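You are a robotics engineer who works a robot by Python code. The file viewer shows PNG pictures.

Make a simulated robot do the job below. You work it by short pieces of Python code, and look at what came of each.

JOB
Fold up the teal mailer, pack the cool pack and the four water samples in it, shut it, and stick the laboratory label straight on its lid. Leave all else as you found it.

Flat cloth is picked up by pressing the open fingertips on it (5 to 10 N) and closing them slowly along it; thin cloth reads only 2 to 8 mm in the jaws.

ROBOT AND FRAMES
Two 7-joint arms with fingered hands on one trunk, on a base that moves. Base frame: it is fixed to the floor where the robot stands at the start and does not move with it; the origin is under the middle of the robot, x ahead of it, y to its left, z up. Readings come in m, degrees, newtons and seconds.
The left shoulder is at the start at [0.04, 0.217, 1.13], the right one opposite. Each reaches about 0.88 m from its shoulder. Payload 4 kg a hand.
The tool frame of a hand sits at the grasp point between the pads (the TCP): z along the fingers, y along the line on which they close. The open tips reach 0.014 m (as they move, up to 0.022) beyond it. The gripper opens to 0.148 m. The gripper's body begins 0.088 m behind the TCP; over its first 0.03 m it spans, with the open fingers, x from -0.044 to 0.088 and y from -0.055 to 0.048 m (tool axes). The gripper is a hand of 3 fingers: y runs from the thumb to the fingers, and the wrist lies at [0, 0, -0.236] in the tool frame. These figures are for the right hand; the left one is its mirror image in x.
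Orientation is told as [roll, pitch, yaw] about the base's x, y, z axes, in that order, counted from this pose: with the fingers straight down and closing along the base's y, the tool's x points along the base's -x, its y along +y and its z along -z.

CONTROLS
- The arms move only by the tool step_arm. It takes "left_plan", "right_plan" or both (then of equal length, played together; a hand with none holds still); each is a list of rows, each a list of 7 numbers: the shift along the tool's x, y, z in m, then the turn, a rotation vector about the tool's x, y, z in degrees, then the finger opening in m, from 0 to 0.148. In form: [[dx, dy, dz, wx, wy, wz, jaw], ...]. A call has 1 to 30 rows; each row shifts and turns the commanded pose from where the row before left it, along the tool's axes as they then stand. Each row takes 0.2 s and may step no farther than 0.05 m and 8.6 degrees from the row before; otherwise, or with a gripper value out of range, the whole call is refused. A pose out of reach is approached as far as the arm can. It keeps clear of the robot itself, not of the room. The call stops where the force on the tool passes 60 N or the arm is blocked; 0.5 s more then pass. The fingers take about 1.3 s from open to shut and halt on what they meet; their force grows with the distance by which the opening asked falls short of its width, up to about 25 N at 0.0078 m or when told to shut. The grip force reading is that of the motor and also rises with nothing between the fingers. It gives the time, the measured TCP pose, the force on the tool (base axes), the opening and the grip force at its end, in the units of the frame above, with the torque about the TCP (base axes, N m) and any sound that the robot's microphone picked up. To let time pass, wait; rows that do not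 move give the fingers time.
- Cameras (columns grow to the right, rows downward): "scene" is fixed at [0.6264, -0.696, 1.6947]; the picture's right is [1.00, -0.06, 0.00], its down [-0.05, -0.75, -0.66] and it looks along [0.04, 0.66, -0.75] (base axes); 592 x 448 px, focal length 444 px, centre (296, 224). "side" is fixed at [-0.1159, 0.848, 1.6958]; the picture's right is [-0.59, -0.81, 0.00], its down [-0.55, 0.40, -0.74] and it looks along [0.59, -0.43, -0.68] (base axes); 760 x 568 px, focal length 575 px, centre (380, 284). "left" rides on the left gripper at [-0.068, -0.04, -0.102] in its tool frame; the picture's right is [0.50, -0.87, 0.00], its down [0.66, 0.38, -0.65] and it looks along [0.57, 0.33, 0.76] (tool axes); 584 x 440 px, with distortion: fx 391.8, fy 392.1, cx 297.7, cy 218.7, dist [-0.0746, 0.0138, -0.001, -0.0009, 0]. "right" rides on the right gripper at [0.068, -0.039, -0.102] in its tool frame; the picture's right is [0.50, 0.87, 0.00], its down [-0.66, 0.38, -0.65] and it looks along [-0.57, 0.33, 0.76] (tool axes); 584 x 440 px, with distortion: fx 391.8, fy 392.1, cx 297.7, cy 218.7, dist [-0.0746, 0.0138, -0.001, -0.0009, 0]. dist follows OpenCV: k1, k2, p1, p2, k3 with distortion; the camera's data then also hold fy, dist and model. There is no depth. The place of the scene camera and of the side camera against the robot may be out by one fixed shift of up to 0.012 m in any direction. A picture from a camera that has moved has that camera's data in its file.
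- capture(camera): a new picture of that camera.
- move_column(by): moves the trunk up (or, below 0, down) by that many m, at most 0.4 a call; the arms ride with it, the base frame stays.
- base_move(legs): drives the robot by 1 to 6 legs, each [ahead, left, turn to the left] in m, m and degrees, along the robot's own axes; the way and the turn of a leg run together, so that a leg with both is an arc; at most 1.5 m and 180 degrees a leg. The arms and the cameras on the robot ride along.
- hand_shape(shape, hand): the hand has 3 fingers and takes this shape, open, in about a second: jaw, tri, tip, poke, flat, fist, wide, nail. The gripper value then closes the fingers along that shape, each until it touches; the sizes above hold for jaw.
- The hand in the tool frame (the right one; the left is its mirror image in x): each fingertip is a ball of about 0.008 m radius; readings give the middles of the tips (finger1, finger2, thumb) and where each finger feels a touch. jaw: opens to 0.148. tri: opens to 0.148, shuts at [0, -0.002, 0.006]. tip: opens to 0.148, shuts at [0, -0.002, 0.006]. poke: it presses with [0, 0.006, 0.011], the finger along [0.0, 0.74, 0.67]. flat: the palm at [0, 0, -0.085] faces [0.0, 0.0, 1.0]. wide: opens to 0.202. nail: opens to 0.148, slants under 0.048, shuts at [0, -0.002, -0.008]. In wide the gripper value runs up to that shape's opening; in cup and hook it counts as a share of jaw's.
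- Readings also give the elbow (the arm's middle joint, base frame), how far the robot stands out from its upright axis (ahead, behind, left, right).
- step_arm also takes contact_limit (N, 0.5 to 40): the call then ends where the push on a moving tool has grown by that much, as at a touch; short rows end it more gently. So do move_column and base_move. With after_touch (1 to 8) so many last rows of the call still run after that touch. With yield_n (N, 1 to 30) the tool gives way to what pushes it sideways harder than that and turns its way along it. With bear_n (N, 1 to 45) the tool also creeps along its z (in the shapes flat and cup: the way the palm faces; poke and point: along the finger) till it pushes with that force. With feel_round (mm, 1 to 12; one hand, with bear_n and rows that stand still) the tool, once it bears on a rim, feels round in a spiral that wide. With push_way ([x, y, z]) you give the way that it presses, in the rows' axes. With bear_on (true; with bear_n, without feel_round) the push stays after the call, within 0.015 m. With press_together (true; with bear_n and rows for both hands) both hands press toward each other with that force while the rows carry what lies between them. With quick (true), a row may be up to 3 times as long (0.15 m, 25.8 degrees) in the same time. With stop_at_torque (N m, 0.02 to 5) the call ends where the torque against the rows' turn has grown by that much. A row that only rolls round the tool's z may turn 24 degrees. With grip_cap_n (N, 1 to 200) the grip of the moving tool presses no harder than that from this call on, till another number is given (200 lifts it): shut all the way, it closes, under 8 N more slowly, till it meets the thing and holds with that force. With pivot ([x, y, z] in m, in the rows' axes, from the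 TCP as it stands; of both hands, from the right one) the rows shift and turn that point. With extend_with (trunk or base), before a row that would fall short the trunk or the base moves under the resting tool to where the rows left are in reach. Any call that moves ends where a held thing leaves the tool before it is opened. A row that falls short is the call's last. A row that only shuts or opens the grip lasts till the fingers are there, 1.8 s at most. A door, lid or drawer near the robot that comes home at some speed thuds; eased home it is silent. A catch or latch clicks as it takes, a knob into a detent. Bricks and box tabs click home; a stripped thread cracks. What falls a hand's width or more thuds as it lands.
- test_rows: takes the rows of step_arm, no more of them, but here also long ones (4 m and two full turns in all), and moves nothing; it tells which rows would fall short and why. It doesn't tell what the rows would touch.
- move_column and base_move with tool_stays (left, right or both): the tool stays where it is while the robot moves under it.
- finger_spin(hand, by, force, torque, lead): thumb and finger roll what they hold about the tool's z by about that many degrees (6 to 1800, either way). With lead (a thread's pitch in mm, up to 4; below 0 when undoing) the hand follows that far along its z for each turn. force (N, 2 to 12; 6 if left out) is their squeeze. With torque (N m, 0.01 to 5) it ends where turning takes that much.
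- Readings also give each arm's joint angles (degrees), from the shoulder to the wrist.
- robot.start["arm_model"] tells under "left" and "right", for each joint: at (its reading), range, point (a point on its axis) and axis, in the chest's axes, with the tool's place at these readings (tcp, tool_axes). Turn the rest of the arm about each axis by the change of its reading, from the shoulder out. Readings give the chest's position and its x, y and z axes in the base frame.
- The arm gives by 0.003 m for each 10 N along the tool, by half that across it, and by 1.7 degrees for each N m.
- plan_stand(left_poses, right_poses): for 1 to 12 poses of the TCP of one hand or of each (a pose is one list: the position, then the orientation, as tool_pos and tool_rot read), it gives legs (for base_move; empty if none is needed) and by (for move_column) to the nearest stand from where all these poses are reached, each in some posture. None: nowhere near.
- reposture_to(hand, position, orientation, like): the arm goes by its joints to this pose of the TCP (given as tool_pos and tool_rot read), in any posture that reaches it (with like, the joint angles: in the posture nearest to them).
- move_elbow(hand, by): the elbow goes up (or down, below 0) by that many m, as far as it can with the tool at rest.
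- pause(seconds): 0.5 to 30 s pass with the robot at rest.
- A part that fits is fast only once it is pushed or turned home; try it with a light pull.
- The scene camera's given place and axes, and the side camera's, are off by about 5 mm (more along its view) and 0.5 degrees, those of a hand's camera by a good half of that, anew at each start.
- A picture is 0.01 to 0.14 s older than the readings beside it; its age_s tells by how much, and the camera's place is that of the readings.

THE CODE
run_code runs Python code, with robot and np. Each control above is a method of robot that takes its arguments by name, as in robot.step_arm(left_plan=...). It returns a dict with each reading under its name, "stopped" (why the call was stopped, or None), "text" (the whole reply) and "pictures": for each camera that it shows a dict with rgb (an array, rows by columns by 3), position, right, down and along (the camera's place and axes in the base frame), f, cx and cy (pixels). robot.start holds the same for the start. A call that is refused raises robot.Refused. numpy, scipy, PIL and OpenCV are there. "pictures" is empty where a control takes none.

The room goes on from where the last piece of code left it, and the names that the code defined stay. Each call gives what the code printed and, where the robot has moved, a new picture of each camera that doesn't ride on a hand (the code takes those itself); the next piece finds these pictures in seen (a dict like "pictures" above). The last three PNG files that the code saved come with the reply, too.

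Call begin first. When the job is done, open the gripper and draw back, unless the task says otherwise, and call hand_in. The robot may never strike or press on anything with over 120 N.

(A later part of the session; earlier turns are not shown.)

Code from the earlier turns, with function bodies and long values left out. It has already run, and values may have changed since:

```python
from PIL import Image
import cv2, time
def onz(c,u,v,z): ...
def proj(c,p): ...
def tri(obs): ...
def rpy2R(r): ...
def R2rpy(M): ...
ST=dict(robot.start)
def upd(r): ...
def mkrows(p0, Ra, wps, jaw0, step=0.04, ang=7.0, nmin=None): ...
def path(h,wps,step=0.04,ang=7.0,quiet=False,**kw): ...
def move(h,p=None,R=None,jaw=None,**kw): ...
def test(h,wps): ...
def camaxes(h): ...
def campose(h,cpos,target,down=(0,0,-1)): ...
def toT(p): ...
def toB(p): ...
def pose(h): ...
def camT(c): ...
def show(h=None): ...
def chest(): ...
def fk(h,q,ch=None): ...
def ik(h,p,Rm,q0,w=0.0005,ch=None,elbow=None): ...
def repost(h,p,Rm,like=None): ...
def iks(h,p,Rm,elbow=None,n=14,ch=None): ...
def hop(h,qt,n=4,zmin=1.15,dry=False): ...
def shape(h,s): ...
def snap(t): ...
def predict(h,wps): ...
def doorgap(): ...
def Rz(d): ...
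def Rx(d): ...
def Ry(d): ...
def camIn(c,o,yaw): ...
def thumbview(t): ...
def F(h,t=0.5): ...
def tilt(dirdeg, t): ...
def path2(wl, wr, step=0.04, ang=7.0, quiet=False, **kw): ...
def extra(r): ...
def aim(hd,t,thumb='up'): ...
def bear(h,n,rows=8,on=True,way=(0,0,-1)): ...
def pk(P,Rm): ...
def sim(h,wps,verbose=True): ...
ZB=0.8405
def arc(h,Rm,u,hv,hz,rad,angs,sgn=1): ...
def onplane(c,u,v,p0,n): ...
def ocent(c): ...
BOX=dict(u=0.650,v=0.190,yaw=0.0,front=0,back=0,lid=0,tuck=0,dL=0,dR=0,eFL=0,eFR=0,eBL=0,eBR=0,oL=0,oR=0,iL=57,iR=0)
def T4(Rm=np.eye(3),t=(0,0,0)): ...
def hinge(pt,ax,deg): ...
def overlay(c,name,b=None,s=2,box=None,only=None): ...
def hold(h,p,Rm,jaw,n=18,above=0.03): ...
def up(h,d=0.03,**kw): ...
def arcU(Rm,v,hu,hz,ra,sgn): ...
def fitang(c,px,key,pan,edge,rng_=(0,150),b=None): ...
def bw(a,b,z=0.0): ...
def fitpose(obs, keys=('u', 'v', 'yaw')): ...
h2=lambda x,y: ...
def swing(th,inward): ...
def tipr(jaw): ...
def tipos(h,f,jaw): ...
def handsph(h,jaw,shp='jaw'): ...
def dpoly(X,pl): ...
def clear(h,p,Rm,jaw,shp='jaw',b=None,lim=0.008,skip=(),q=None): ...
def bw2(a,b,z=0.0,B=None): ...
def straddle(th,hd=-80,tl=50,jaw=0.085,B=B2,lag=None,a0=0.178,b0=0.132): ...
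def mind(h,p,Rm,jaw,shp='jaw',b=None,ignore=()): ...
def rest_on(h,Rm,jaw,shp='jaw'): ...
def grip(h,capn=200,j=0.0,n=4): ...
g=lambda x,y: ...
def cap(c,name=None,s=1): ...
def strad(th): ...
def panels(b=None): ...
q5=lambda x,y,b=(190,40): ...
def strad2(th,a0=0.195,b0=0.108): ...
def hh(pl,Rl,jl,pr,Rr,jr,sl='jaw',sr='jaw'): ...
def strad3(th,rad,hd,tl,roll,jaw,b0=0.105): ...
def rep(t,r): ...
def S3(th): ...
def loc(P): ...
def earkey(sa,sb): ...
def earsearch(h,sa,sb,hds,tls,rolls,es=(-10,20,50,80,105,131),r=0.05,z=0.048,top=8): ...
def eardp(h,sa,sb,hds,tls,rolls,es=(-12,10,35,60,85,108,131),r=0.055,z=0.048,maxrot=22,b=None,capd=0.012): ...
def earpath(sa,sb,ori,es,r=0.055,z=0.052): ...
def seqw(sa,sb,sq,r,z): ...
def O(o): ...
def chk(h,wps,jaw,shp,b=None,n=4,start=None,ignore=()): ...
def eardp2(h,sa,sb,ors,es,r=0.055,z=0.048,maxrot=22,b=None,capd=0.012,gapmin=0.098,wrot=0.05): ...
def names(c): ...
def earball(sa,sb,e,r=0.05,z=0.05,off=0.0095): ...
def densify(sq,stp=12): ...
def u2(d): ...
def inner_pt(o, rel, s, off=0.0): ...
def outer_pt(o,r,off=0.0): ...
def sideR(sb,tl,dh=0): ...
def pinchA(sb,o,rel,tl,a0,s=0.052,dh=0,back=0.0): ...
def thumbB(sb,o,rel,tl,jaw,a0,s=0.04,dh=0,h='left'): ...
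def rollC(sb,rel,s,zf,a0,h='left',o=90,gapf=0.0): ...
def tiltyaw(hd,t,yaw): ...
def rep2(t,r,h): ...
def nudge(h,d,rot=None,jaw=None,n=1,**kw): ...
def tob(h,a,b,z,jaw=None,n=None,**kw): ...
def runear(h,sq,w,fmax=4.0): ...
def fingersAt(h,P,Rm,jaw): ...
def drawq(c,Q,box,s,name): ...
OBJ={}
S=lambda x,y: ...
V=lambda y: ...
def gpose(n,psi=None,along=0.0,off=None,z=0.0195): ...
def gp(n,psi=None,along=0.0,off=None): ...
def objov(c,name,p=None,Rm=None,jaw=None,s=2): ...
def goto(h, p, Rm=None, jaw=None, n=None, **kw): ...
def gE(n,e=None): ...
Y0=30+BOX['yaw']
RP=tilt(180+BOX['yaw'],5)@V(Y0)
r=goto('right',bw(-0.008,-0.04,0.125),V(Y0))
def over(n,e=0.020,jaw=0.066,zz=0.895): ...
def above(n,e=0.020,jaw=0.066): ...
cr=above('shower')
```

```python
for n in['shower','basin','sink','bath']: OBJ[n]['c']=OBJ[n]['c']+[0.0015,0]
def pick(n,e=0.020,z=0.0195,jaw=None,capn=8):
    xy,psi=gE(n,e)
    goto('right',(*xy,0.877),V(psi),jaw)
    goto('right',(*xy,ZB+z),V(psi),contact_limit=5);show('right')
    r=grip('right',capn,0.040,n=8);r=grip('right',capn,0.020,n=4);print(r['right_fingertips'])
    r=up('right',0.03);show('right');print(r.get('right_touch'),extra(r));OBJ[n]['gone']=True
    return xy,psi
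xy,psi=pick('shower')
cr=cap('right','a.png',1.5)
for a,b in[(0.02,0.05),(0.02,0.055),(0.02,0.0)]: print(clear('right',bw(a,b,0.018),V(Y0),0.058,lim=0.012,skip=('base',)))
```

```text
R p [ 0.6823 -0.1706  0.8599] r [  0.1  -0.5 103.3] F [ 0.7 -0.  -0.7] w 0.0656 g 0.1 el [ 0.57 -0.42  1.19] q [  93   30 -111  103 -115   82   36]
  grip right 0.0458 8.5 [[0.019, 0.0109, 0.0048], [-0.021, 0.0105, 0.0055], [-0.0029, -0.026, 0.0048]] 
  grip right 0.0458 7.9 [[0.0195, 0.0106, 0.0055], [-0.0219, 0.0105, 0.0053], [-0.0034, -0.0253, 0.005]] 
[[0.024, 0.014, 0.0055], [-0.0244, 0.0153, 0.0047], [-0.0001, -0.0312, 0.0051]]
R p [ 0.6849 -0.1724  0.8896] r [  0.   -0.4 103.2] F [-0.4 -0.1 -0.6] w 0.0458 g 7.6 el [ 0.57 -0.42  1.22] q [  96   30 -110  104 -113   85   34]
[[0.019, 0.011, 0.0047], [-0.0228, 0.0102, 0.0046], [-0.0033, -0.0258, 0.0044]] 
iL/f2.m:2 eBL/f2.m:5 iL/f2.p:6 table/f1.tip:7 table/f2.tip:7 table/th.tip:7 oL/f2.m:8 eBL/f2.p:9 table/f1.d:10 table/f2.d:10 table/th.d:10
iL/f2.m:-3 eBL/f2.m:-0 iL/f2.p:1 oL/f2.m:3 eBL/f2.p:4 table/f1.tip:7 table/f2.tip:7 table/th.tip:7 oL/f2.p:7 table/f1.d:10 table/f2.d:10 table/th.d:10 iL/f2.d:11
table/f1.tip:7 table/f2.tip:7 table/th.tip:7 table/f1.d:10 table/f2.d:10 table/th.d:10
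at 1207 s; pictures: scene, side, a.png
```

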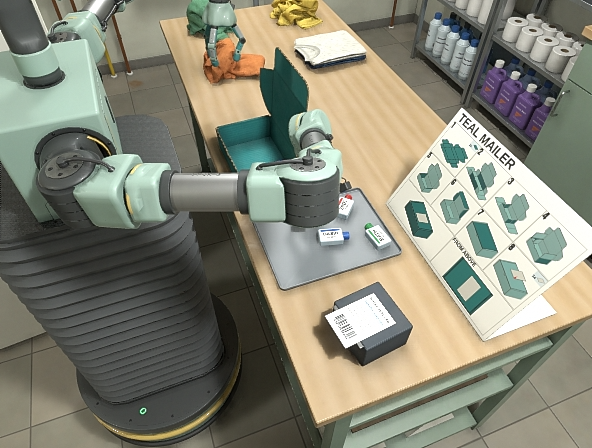

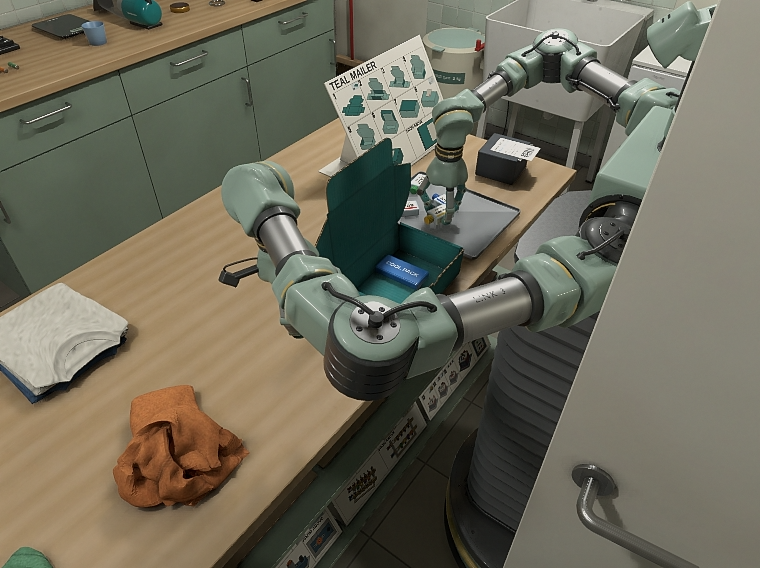

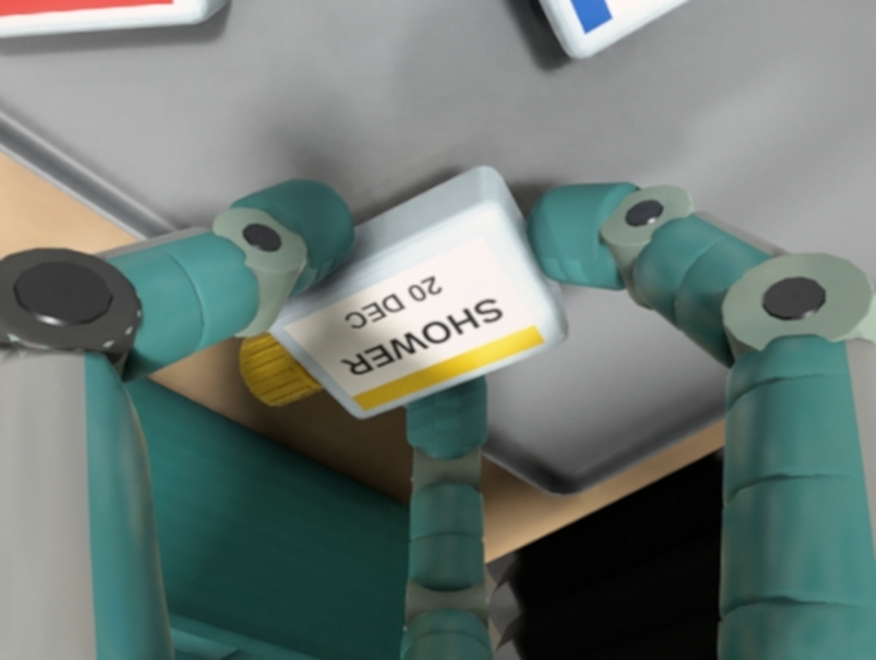

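```python
def carry(a,b):
    p,Rm=pose('right');y=R2rpy(Rm)[2]
    wps=[((p[0],p[1]-0.01,0.94),Rm,None),((0.625,min(p[1],-0.19),0.975),V(Y0),None),((0.62,-0.1,0.98),V(Y0),None),(bw(min(a,0.0),b,0.13),V(Y0),None),(bw(a,b,0.10),V(Y0),None)]
    chk('right',wps,0.046,'jaw');sim('right',wps,False)
    r=path('right',wps,step=0.035,ang=6.5);print(r.get('right_touch'))
def place(a,b,z0=0.0,jaw=0.058):
    goto('right',bw(a,b,z0+0.045),V(Y0),contact_limit=4)
    r=goto('right',bw(a,b,z0+0.0165),V(Y0),contact_limit=3,n=12);show('right');print(loc(pose('right')[0]))
    r=nudge('right',(0,0,0),jaw=jaw,n=3);print(r.get('right_touch'),extra(r))
    r=goto('right',bw(a,b,z0+0.05),V(Y0),contact_limit=3)
    r=goto('right',bw(a-0.005,b-0.005,0.125),V(Y0));show('right')
carry(0.012,0.046);place(0.012,0.046)
cr=cap('right');overlay(cr,'a.png',s=2)
```

```text
dR/palm:53 | dR/palm:72 | oR/f2.tip:54 | oR/f1.tip:46 | lid/th.m:37
  worst 0.000 doorgap 9.000 | every row is in reach
R p [0.651  0.1263 0.9442] r [ 0.1  0.2 31.6] F [-0.5  0.4 -0.9] w 0.0456 g 8.3 el [ 0.59 -0.15  1.21] q [  94  -13  -98   73 -114  100  113]
[[0.0181, 0.0108, 0.005], [-0.0226, 0.0103, 0.0043], [-0.0024, -0.0257, 0.0045]]
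R p [0.6477 0.1256 0.8593] r [ 0.   0.1 31.5] F [ 0.1 -0.6 -0.5] w 0.0462 g 8.1 el [ 0.59 -0.14  1.16] q [  86  -13 -102   71 -119   93  116]
[0.01   0.0463 0.0158]
None 
R p [0.6433 0.1221 0.9693] r [-0.1 -0.5 31.9] F [-0.2 -1.   0.4] w 0.0589 g 0.1 el [ 0.59 -0.16  1.23] q [  97  -11  -96   77 -113  101  114]
at 1225 s; pictures: scene, side, a.png
```

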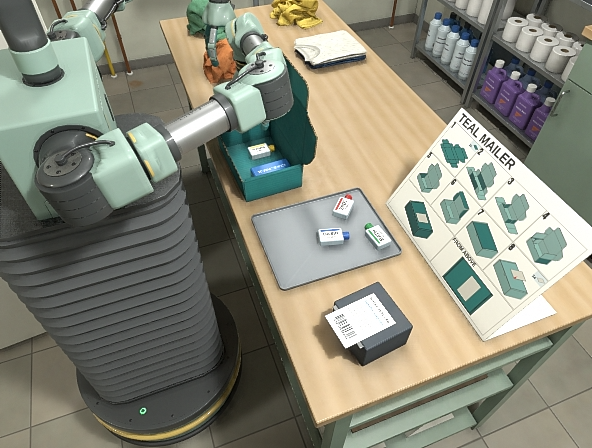

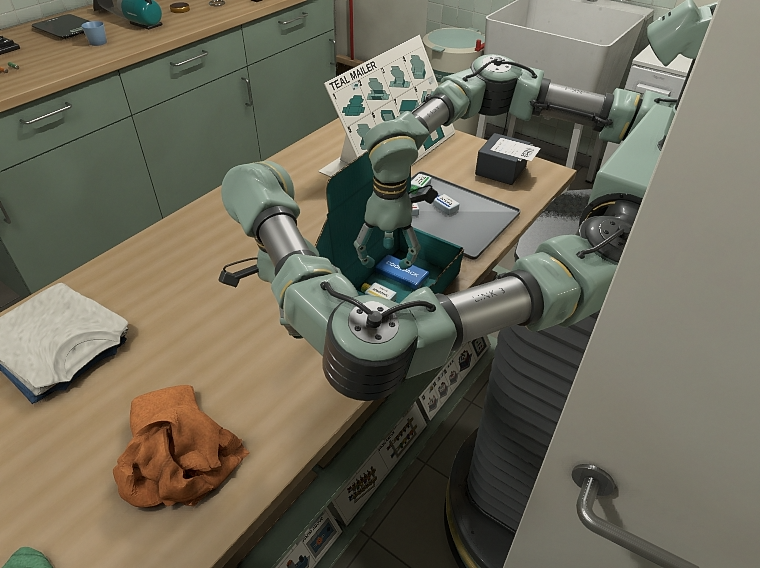

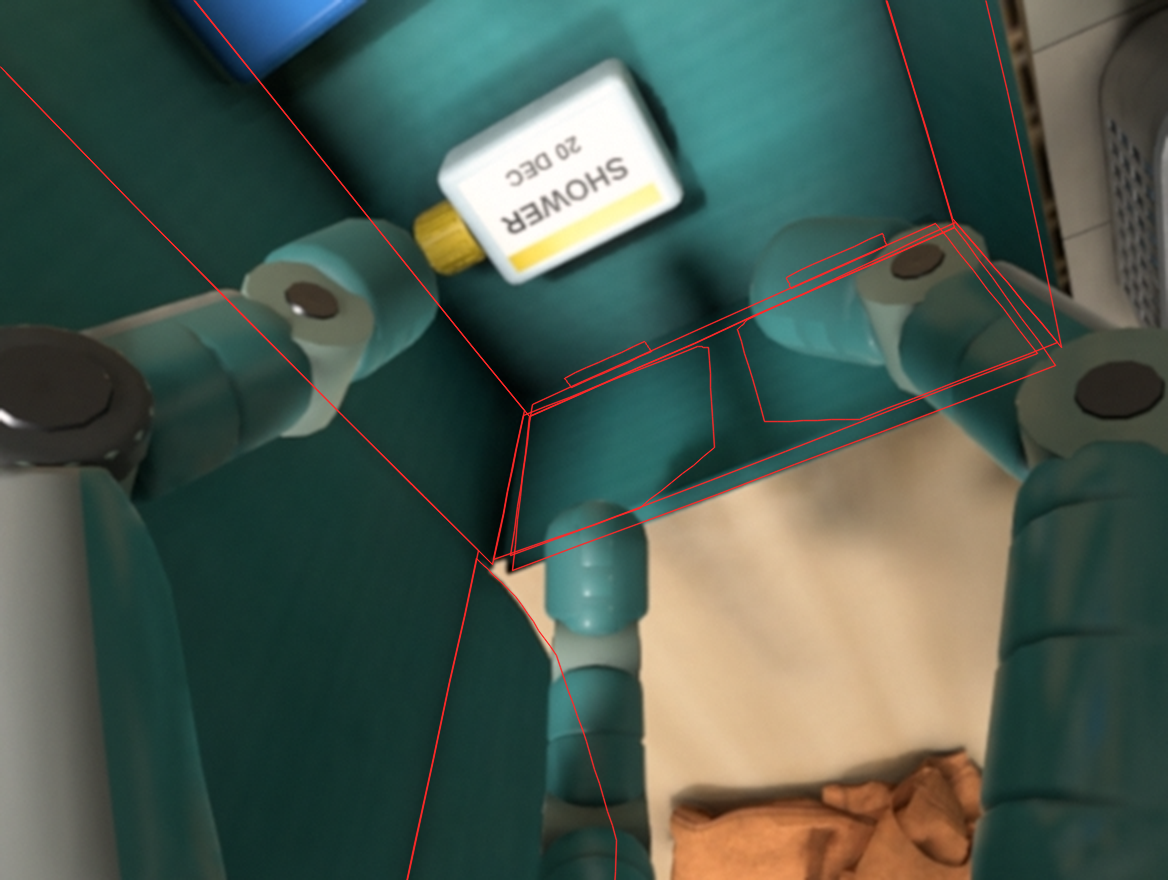

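```python
print(clear('right',bw(0.016,0.035,0.018),V(Y0),0.0,lim=0.012,skip=('base',)),'|',clear('right',bw(0.016,-0.02,0.018),V(Y0),0.0,lim=0.012,skip=('base',)))
goto('right',bw(0.016,0.004,0.07),V(Y0),0.0);nudge('right',(0,0,0),n=2)
goto('right',bw(0.016,0.004,0.04),V(Y0))
goto('right',bw(0.016,0.004,0.018),V(Y0),contact_limit=3);show('right')
goto('right',bw(0.015,0.034,0.018),V(Y0),contact_limit=4,n=10);show('right')
goto('right',bw(0.016,0.005,0.018),V(Y0))
goto('right',bw(0.017,-0.018,0.018),V(Y0),contact_limit=4,n=10);show('right')
goto('right',bw(0.016,0.005,0.02),V(Y0))
goto('right',bw(0.005,0.005,0.10),V(Y0))
goto('right',bw(-0.005,-0.03,0.16),V(Y0),0.12);show('right')
cr=cap('right');overlay(cr,'a.png',s=2)
def oloc(c,z,name='b.png'):
    As=np.arange(0.11,-0.11,-0.0003);Bs=np.arange(0.15,-0.15,-0.0003);X,Y=np.meshgrid(As,Bs,indexing='ij')
    P=np.stack([X.ravel(),Y.ravel(),np.full(X.size,z)],1)@Rz(BOX['yaw']).T+bw(0,0,0)
    uv=proj(c,P).reshape(*X.shape,2).astype(np.float32);im=cv2.remap(c['rgb'],uv[...,0]-0.5,uv[...,1]-0.5,cv2.INTER_CUBIC).copy()
    for a in np.arange(-0.1,0.101,0.02):
        r=int(round((0.11-a)/0.0003));cv2.putText(im,'%.2f'%a,(2,r+4),0,0.4,(255,0,0),1)
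        for b in np.arange(-0.14,0.141,0.02): cv2.circle(im,(int(round((0.15-b)/0.0003)),r),1,(255,0,0),-1)
    for b in np.arange(-0.14,0.141,0.02): cv2.putText(im,'%.2f'%b,(int(round((0.15-b)/0.0003))-14,14),0,0.4,(255,0,0),1)
    Image.fromarray(im).save(name)
oloc(cr,0.02)
```

```text
table/f1.tip:7 table/f2.tip:7 table/th.tip:7 table/f1.d:10 table/f2.d:10 table/th.d:10 | table/f1.tip:7 table/f2.tip:7 table/th.tip:7 table/f1.d:10 table/f2.d:10 table/th.d:10
STOPPED stopped in row 5 (right hand): the force on the tool changed by as much as was asked; the commanded pose now lies on the row's line, as far along as the tool got
  > stopped in row 5 (right hand): the force on the tool changed by as much as was asked; the commanded pose now lies on the row's line, as far along as the tool got
R p [0.6542 0.0842 0.8637] r [-0.4  0.  31.8] F [ 0.4 -0.3  1. ] w 0.0 g 7.8 el [ 0.6  -0.18  1.16] q [  87   -7 -102   79 -119   93  117]
STOPPED stopped in row 9 (right hand): the force on the tool changed by as much as was asked; the commanded pose now lies on the row's line, as far along as the tool got
  > stopped in row 9 (right hand): the force on the tool changed by as much as was asked; the commanded pose now lies on the row's line, as far along as the tool got
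R p [0.6535 0.1023 0.8622] r [-0.6  0.  32. ] F [ 0.4 -1.   2.7] w 0.0 g 8.3 el [ 0.6  -0.17  1.16] q [  86  -10 -102   75 -119   93  116]
R p [0.6563 0.0624 0.8619] r [ 0.3 -0.1 31.6] F [ 0.6 -0.2 -0.3] w 0.0 g 7.8 el [ 0.61 -0.21  1.16] q [  87   -3 -102   83 -119   92  118]
R p [0.6332 0.0476 1.0028] r [-0.2 -0.3 31.5] F [-0.1  0.7 -0.2] w 0.1171 g 0.0 el [ 0.6  -0.23  1.26] q [ 102    1  -94   93 -111  103  118]
at 1244 s; pictures: scene, side, a.png, b.png
```

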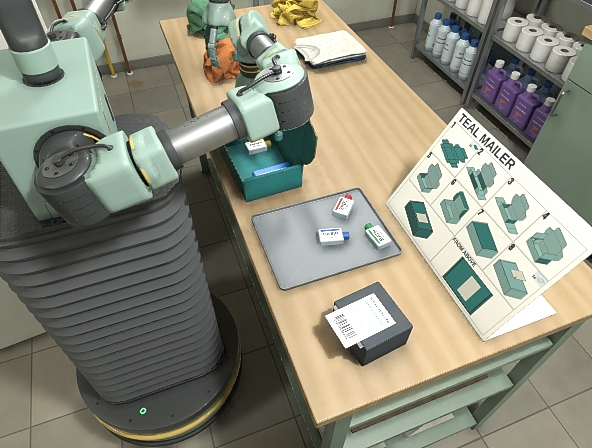

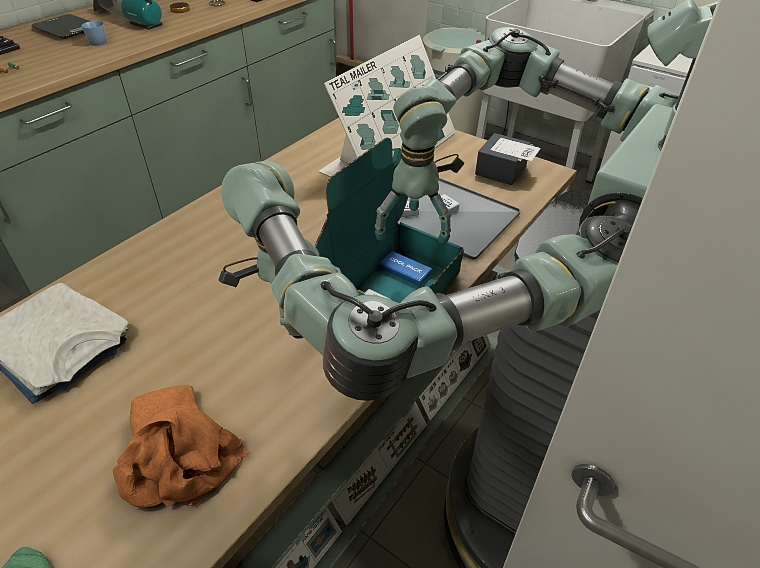

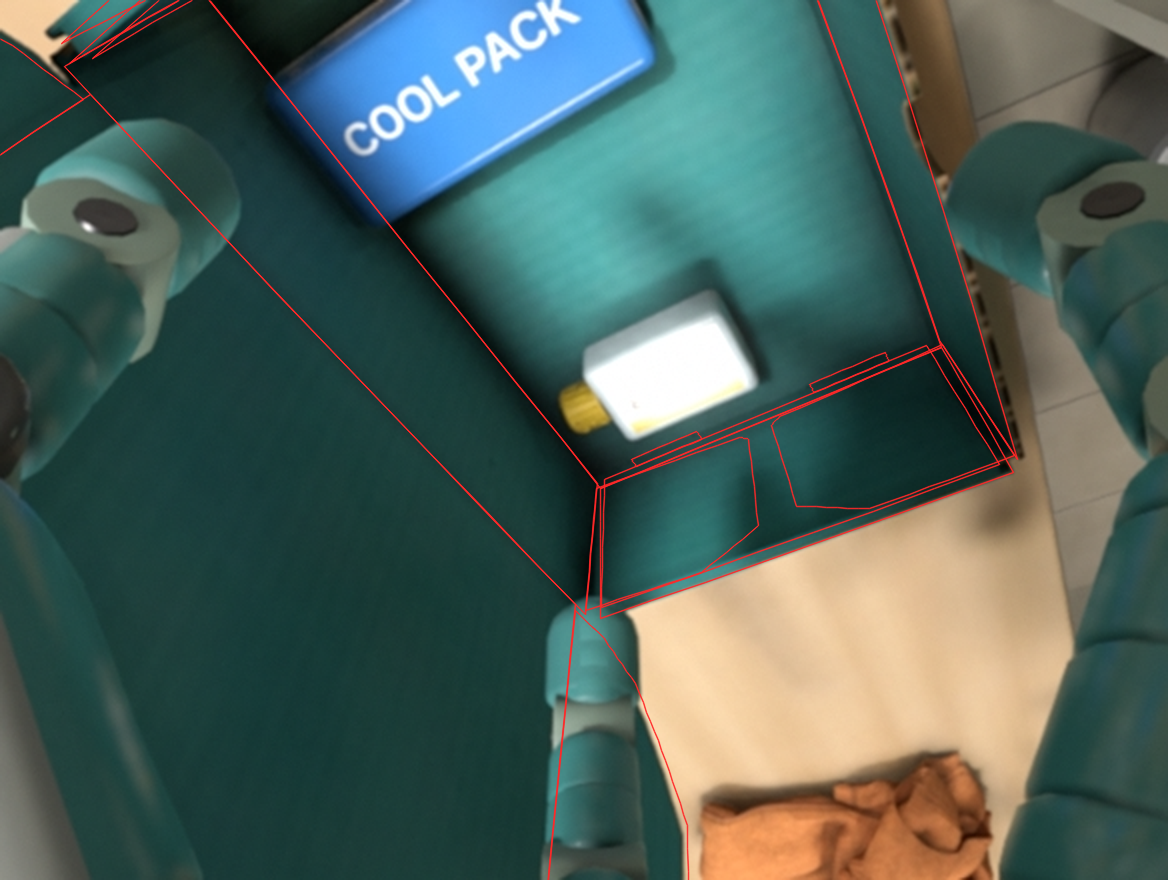

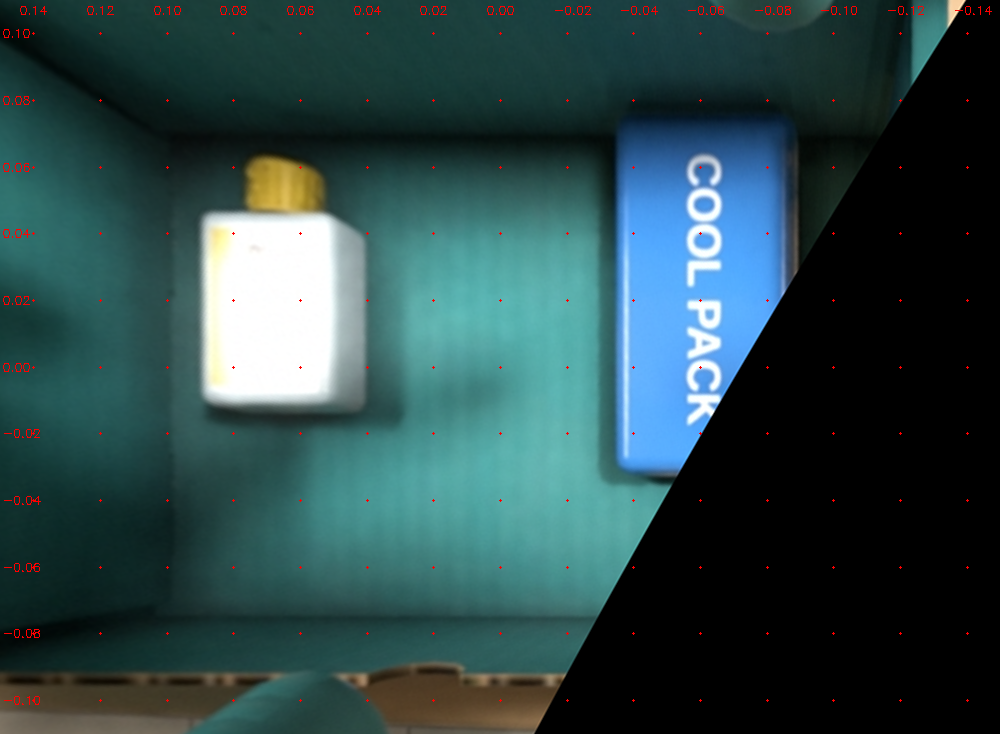

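```python
cr=above('basin')
```

```text
oR/f2.tip:57 | dR/f2.m:59 | dR/f2.m:91
  worst 0.000 doorgap 9.000 | every row is in reach
R p [ 0.7061 -0.2454  0.8937] r [ 0.3  0.2 14.7] F [-0.6 -1.   0.6] w 0.0655 g 0.0 el [ 0.54 -0.47  1.19] q [  91   40 -103  100 -119   93  108]
at 1248 s; pictures: scene, side, a.png
```

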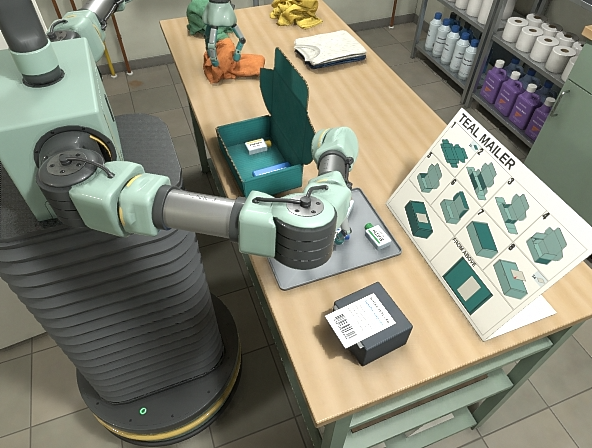

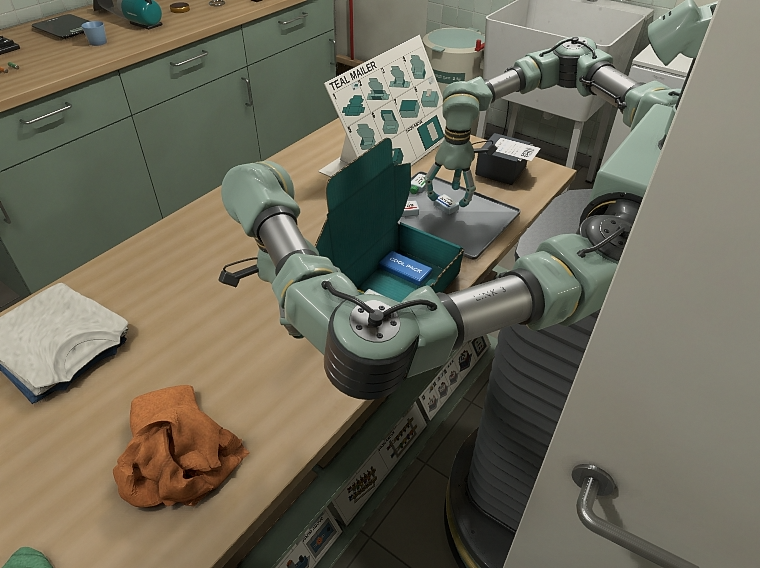

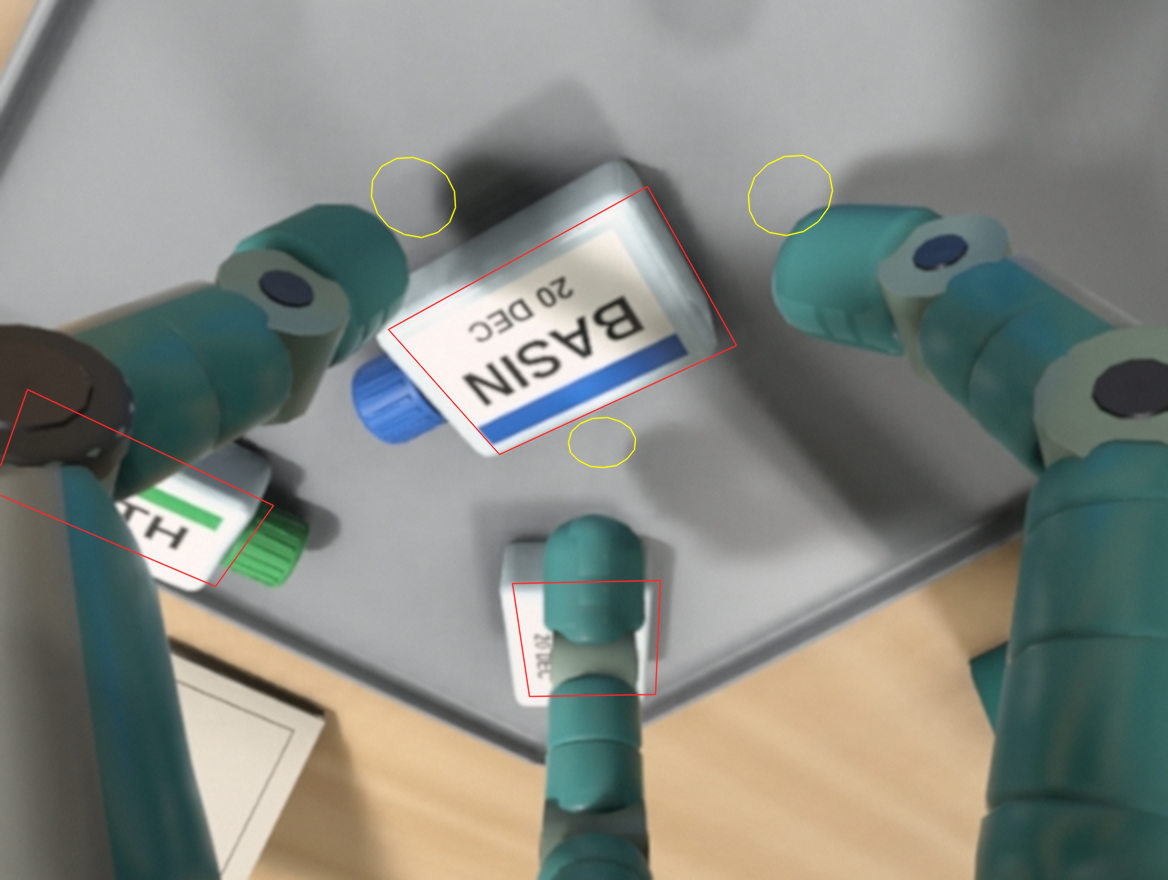

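```python
for n in['basin','sink','bath']: OBJ[n]['c']=OBJ[n]['c']+[0.002,0]
xy,psi=pick('basin')
t=ST.get('right_touch')
if t and all(x is not None for x in t) and ST['right_gripper_width']>0.04:
    carry(0.012,0.007);place(0.012,0.007,jaw=0.055)
    goto('right',bw(-0.005,-0.02,0.16),V(Y0),0.12)
cr=cap('right');oloc(cr,0.02)
```

```text
R p [ 0.7097 -0.2438  0.8587] r [ 0.  -0.2 15. ] F [-0.4  0.9  0.5] w 0.0656 g 0.0 el [ 0.55 -0.46  1.17] q [  87   39 -103   98 -121   90  109]
  grip right 0.0467 7.6 [[0.0188, 0.0112, 0.0048], [-0.0221, 0.0097, 0.005], [-0.003, -0.0247, 0.0044]] 
  grip right 0.0465 7.8 [[0.0189, 0.0114, 0.0055], [-0.0224, 0.0104, 0.0047], [-0.0026, -0.0248, 0.0046]] 
[[0.024, 0.0143, 0.0051], [-0.0251, 0.0145, 0.0046], [0.0003, -0.0302, 0.0051]]
R p [ 0.7092 -0.2449  0.889 ] r [ 0.  -0.2 15. ] F [-0.5 -0.4 -1. ] w 0.0461 g 7.9 el [ 0.54 -0.47  1.18] q [  91   39 -102  100 -120   93  108]
[[0.0188, 0.0103, 0.0053], [-0.0221, 0.0092, 0.0054], [-0.0028, -0.0257, 0.0053]] 
   dR/f2.m:107 | dR/f2.m:103 | oR/f2.tip:54 | iR/th.tip:44 | lid/th.m:37
  worst 0.000 doorgap 9.000 | every row is in reach
R p [0.6517 0.0865 0.9424] r [-0.   0.5 31.5] F [ 0.2 -0.1 -0.6] w 0.0453 g 7.9 el [ 0.6  -0.19  1.22] q [  95   -6  -98   82 -114   99  115]
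[[0.0177, 0.0112, 0.0051], [-0.0227, 0.0094, 0.005], [-0.0029, -0.0263, 0.0051]]
R p [0.651  0.0864 0.8613] r [ 0.1 -0.5 31.6] F [-0.4 -0.8  2.3] w 0.0459 g 7.8 el [ 0.6  -0.18  1.16] q [  87   -7 -102   80 -119   92  118]
[0.0122 0.007  0.0178]
[None, [-0.0442, 0.0286, -0.0035], [0.0041, -0.0449, 0.0001]] 
R p [0.6478 0.0819 0.9683] r [ 0.  0. 32.] F [-0.2  0.6  0.3] w 0.0561 g 0.0 el [ 0.6  -0.2   1.23] q [  98   -5  -97   83 -112  100  115]
at 1273 s; pictures: scene, side, b.png
```

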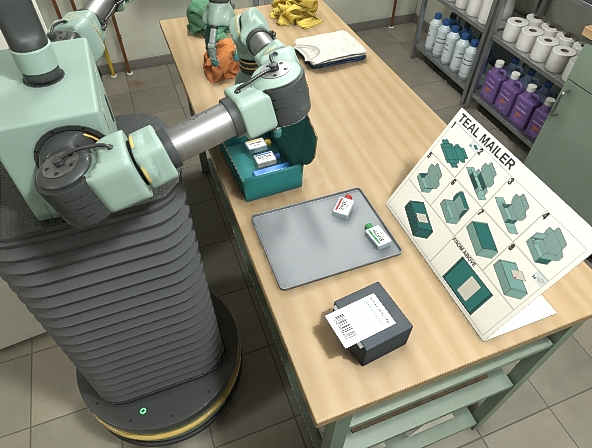

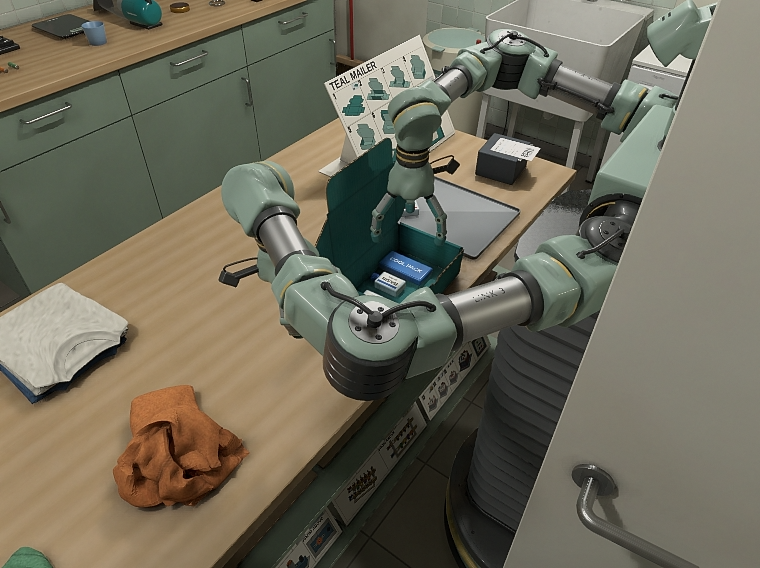

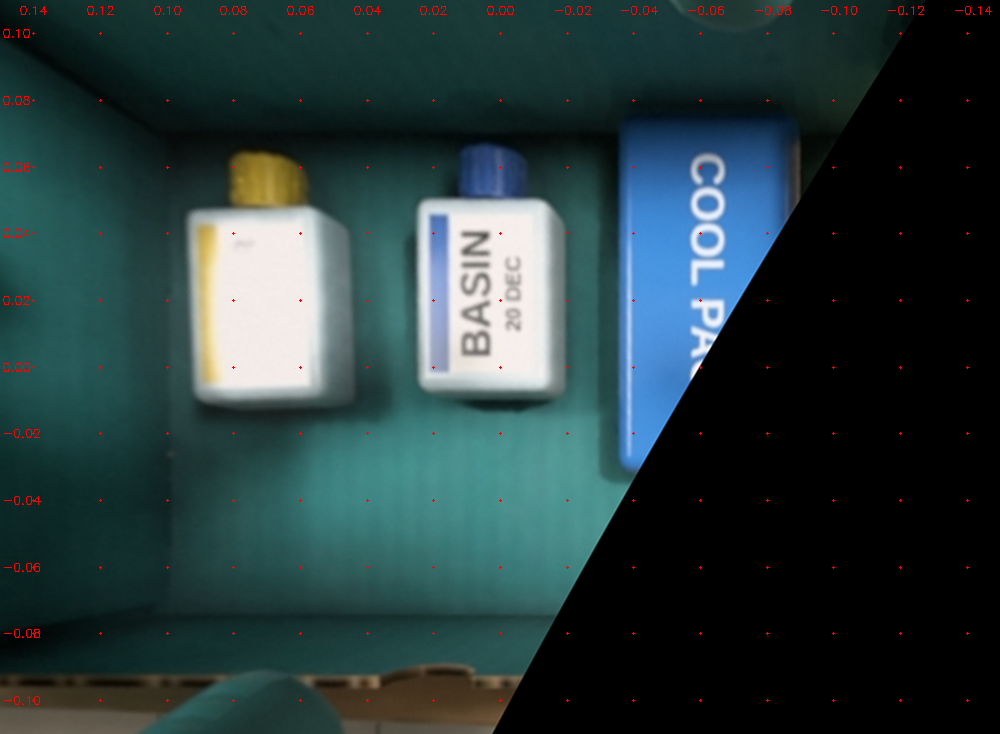

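```python
def over(n,e=0.020,jaw=0.066,zz=0.895):
    xy,psi=gE(n,e)
    wps=[((0.615,-0.12,0.985),V(Y0),jaw),((0.66,min(xy[1],-0.23),0.975),V(Y0),jaw),((xy[0]-0.01,min(xy[1],-0.21),0.95),V(psi),jaw),((*xy,0.915),V(psi),jaw)]
    chk('right',wps,jaw,'jaw');sim('right',wps,False)
    return xy,psi,wps
cr=above('sink')
```

```text
iR/f2.tip:58 | dR/f2.m:61 | dR/f2.m:47 | dR/f2.m:31
  worst 0.000 doorgap 9.000 | every row is in reach
R p [ 0.7829 -0.1768  0.8967] r [-0.   0.1 75.9] F [-1.2  0.6  1. ] w 0.066 g 0.0 el [ 0.59 -0.37  1.2 ] q [  94   23 -108   77 -109   89   40]
at 1278 s; pictures: scene, side, a.png
```

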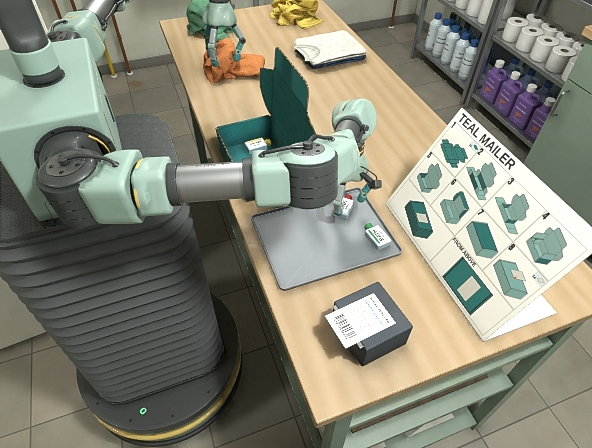

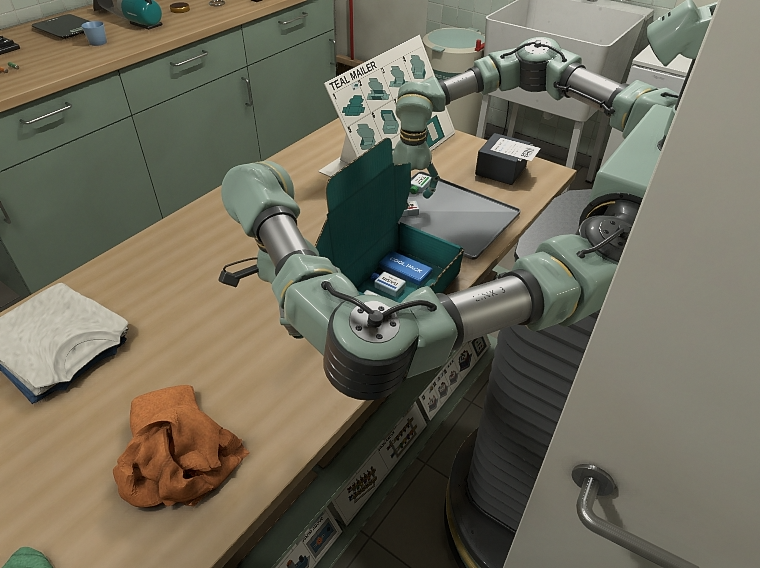

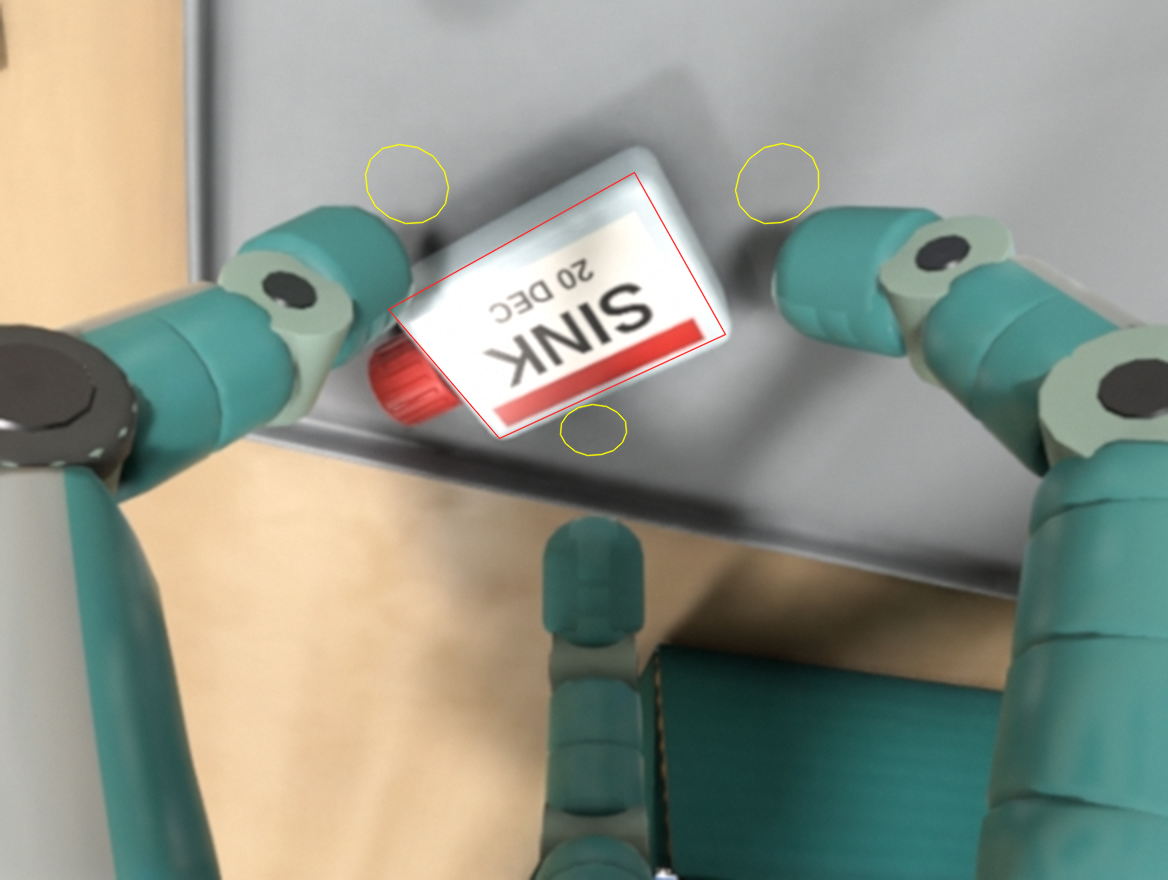

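```python
def carry(a,b):
    p,Rm=pose('right');y=R2rpy(Rm)[2]
    wps=[((p[0]-0.01,min(p[1],-0.22),0.93),Rm,None),((0.68,min(p[1],-0.24),0.96),V(Y0),None),((0.62,-0.17,0.98),V(Y0),None),(bw(min(a,-0.005),b,0.135),V(Y0),None),(bw(a,b,0.11),V(Y0),None)]
    chk('right',wps,0.046,'jaw');sim('right',wps,False)
    r=path('right',wps,step=0.035,ang=6.5);print(r.get('right_touch'))
for b in(-0.052,-0.057): print(b,clear('right',bw(0.01,b,0.019+0.017),V(Y0),0.056,lim=0.012,skip=('base',)))
xy,psi=pick('sink')
t=ST.get('right_touch')
if t and all(x is not None for x in t) and ST['right_gripper_width']>0.04:
    carry(0.01,-0.054)
cr=cap('right','a.png',1.5)
```

```text
-0.052 iR/th.m:2 eBR/th.m:6 oR/th.m:8
-0.057 iR/th.m:-2 eBR/th.m:2 oR/th.m:3 iR/th.p:10 iR/th.d:10
R p [ 0.783  -0.1754  0.861 ] r [ 0.   0.2 76.7] F [0.2 0.  0.3] w 0.066 g 0.2 el [ 0.59 -0.37  1.18] q [  90   22 -108   75 -110   86   41]
  grip right 0.0455 8.1 [[0.0187, 0.011, 0.005], [-0.0208, 0.0099, 0.0049], [-0.0033, -0.0242, 0.0048]] 
  grip right 0.0453 8.0 [[0.0194, 0.0105, 0.0051], [-0.0222, 0.0095, 0.0045], [-0.0031, -0.0258, 0.0048]] 
[[0.0245, 0.0138, 0.0058], [-0.0251, 0.0143, 0.0045], [-0.0001, -0.0309, 0.0053]]
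R p [ 0.7827 -0.1747  0.8914] r [ 0.   0.2 76.7] F [ 0.4 -0.1 -0.7] w 0.0453 g 8.4 el [ 0.59 -0.37  1.2 ] q [  93   22 -108   77 -109   89   40]
[[0.0184, 0.0097, 0.0055], [-0.0214, 0.0086, 0.0054], [-0.0024, -0.0258, 0.0048]] 
   dR/f2.p:46 | dR/f2.m:62 | dR/f2.m:71 | oR/th.tip:47 | iR/th.tip:38
  worst 0.000 doorgap 9.000 | every row is in reach
R p [0.6521 0.029  0.9524] r [-0.1 -0.1 31.3] F [-0.   0.9 -0.1] w 0.0451 g 8.0 el [ 0.61 -0.25  1.22] q [  96    3  -97   92 -116  100  116]
[[0.018, 0.0101, 0.0053], [-0.0223, 0.0084, 0.005], [-0.0032, -0.0256, 0.0053]]
at 1289 s; pictures: scene, side, a.png
```

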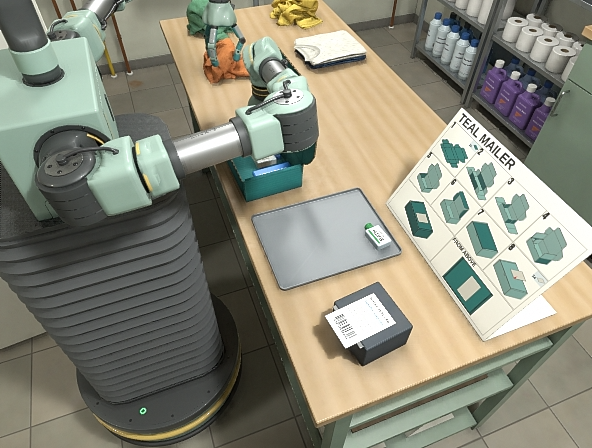

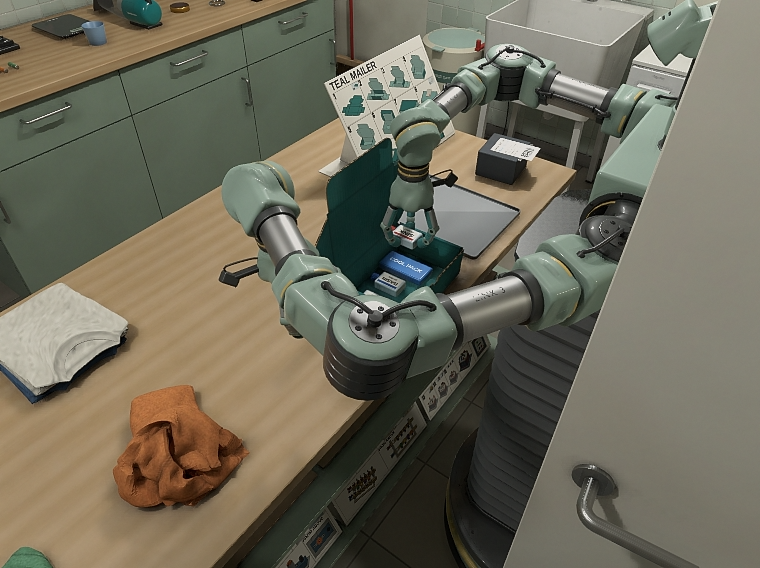

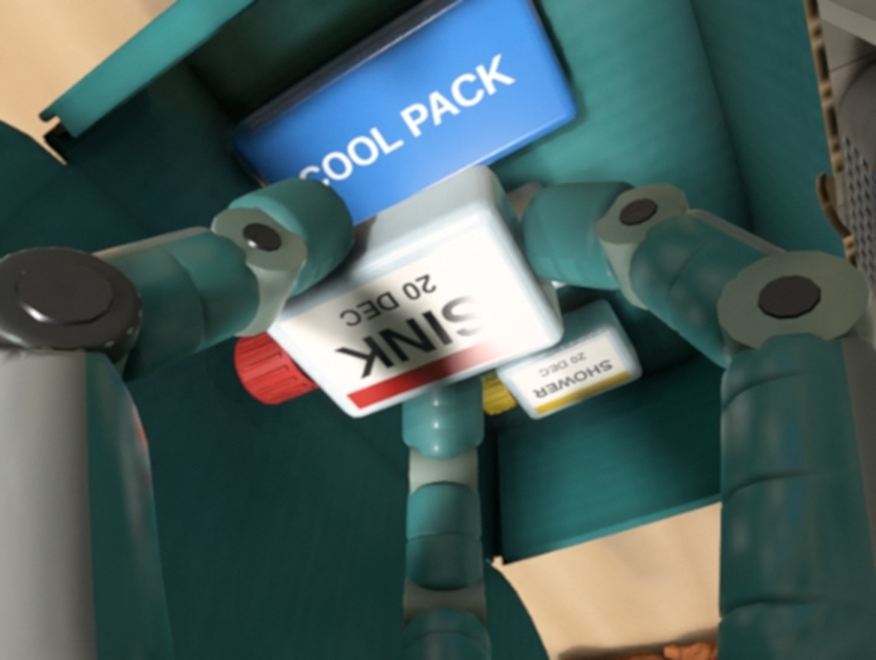

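```python
place(0.01,-0.0515,z0=0.0195,jaw=0.055)
goto('right',bw(-0.005,-0.035,0.16),V(Y0),0.12)
cr=cap('right');oloc(cr,0.04)
cr=above('bath',jaw=0.062)
```

```text
R p [0.6497 0.0291 0.8789] r [ 0.   0.  31.4] F [-0.5 -0.3 -0.4] w 0.0453 g 7.9 el [ 0.61 -0.24  1.17] q [  88    3 -101   91 -121   94  119]
[ 0.0093 -0.0502  0.0354]
None 
R p [0.645  0.0229 0.9689] r [-0.2  0.1 31.4] F [-0.2  0.1 -0.3] w 0.056 g 0.1 el [ 0.61 -0.26  1.24] q [  97    4  -96   94 -115  101  117]
   oR/f2.tip:57 | dR/f2.m:70 | dR/f2.m:134 | dR/f2.m:170
  worst 0.000 doorgap 9.000 | every row is in reach
R p [ 0.8264 -0.299   0.8935] r [  0.    0.2 126.5] F [-0.6  0.7 -0.1] w 0.0606 g 0.1 el [ 0.57 -0.41  1.2 ] q [  94   29 -112   63 -103   88  -31]
at 1308 s; pictures: scene, side, b.png, a.png
```

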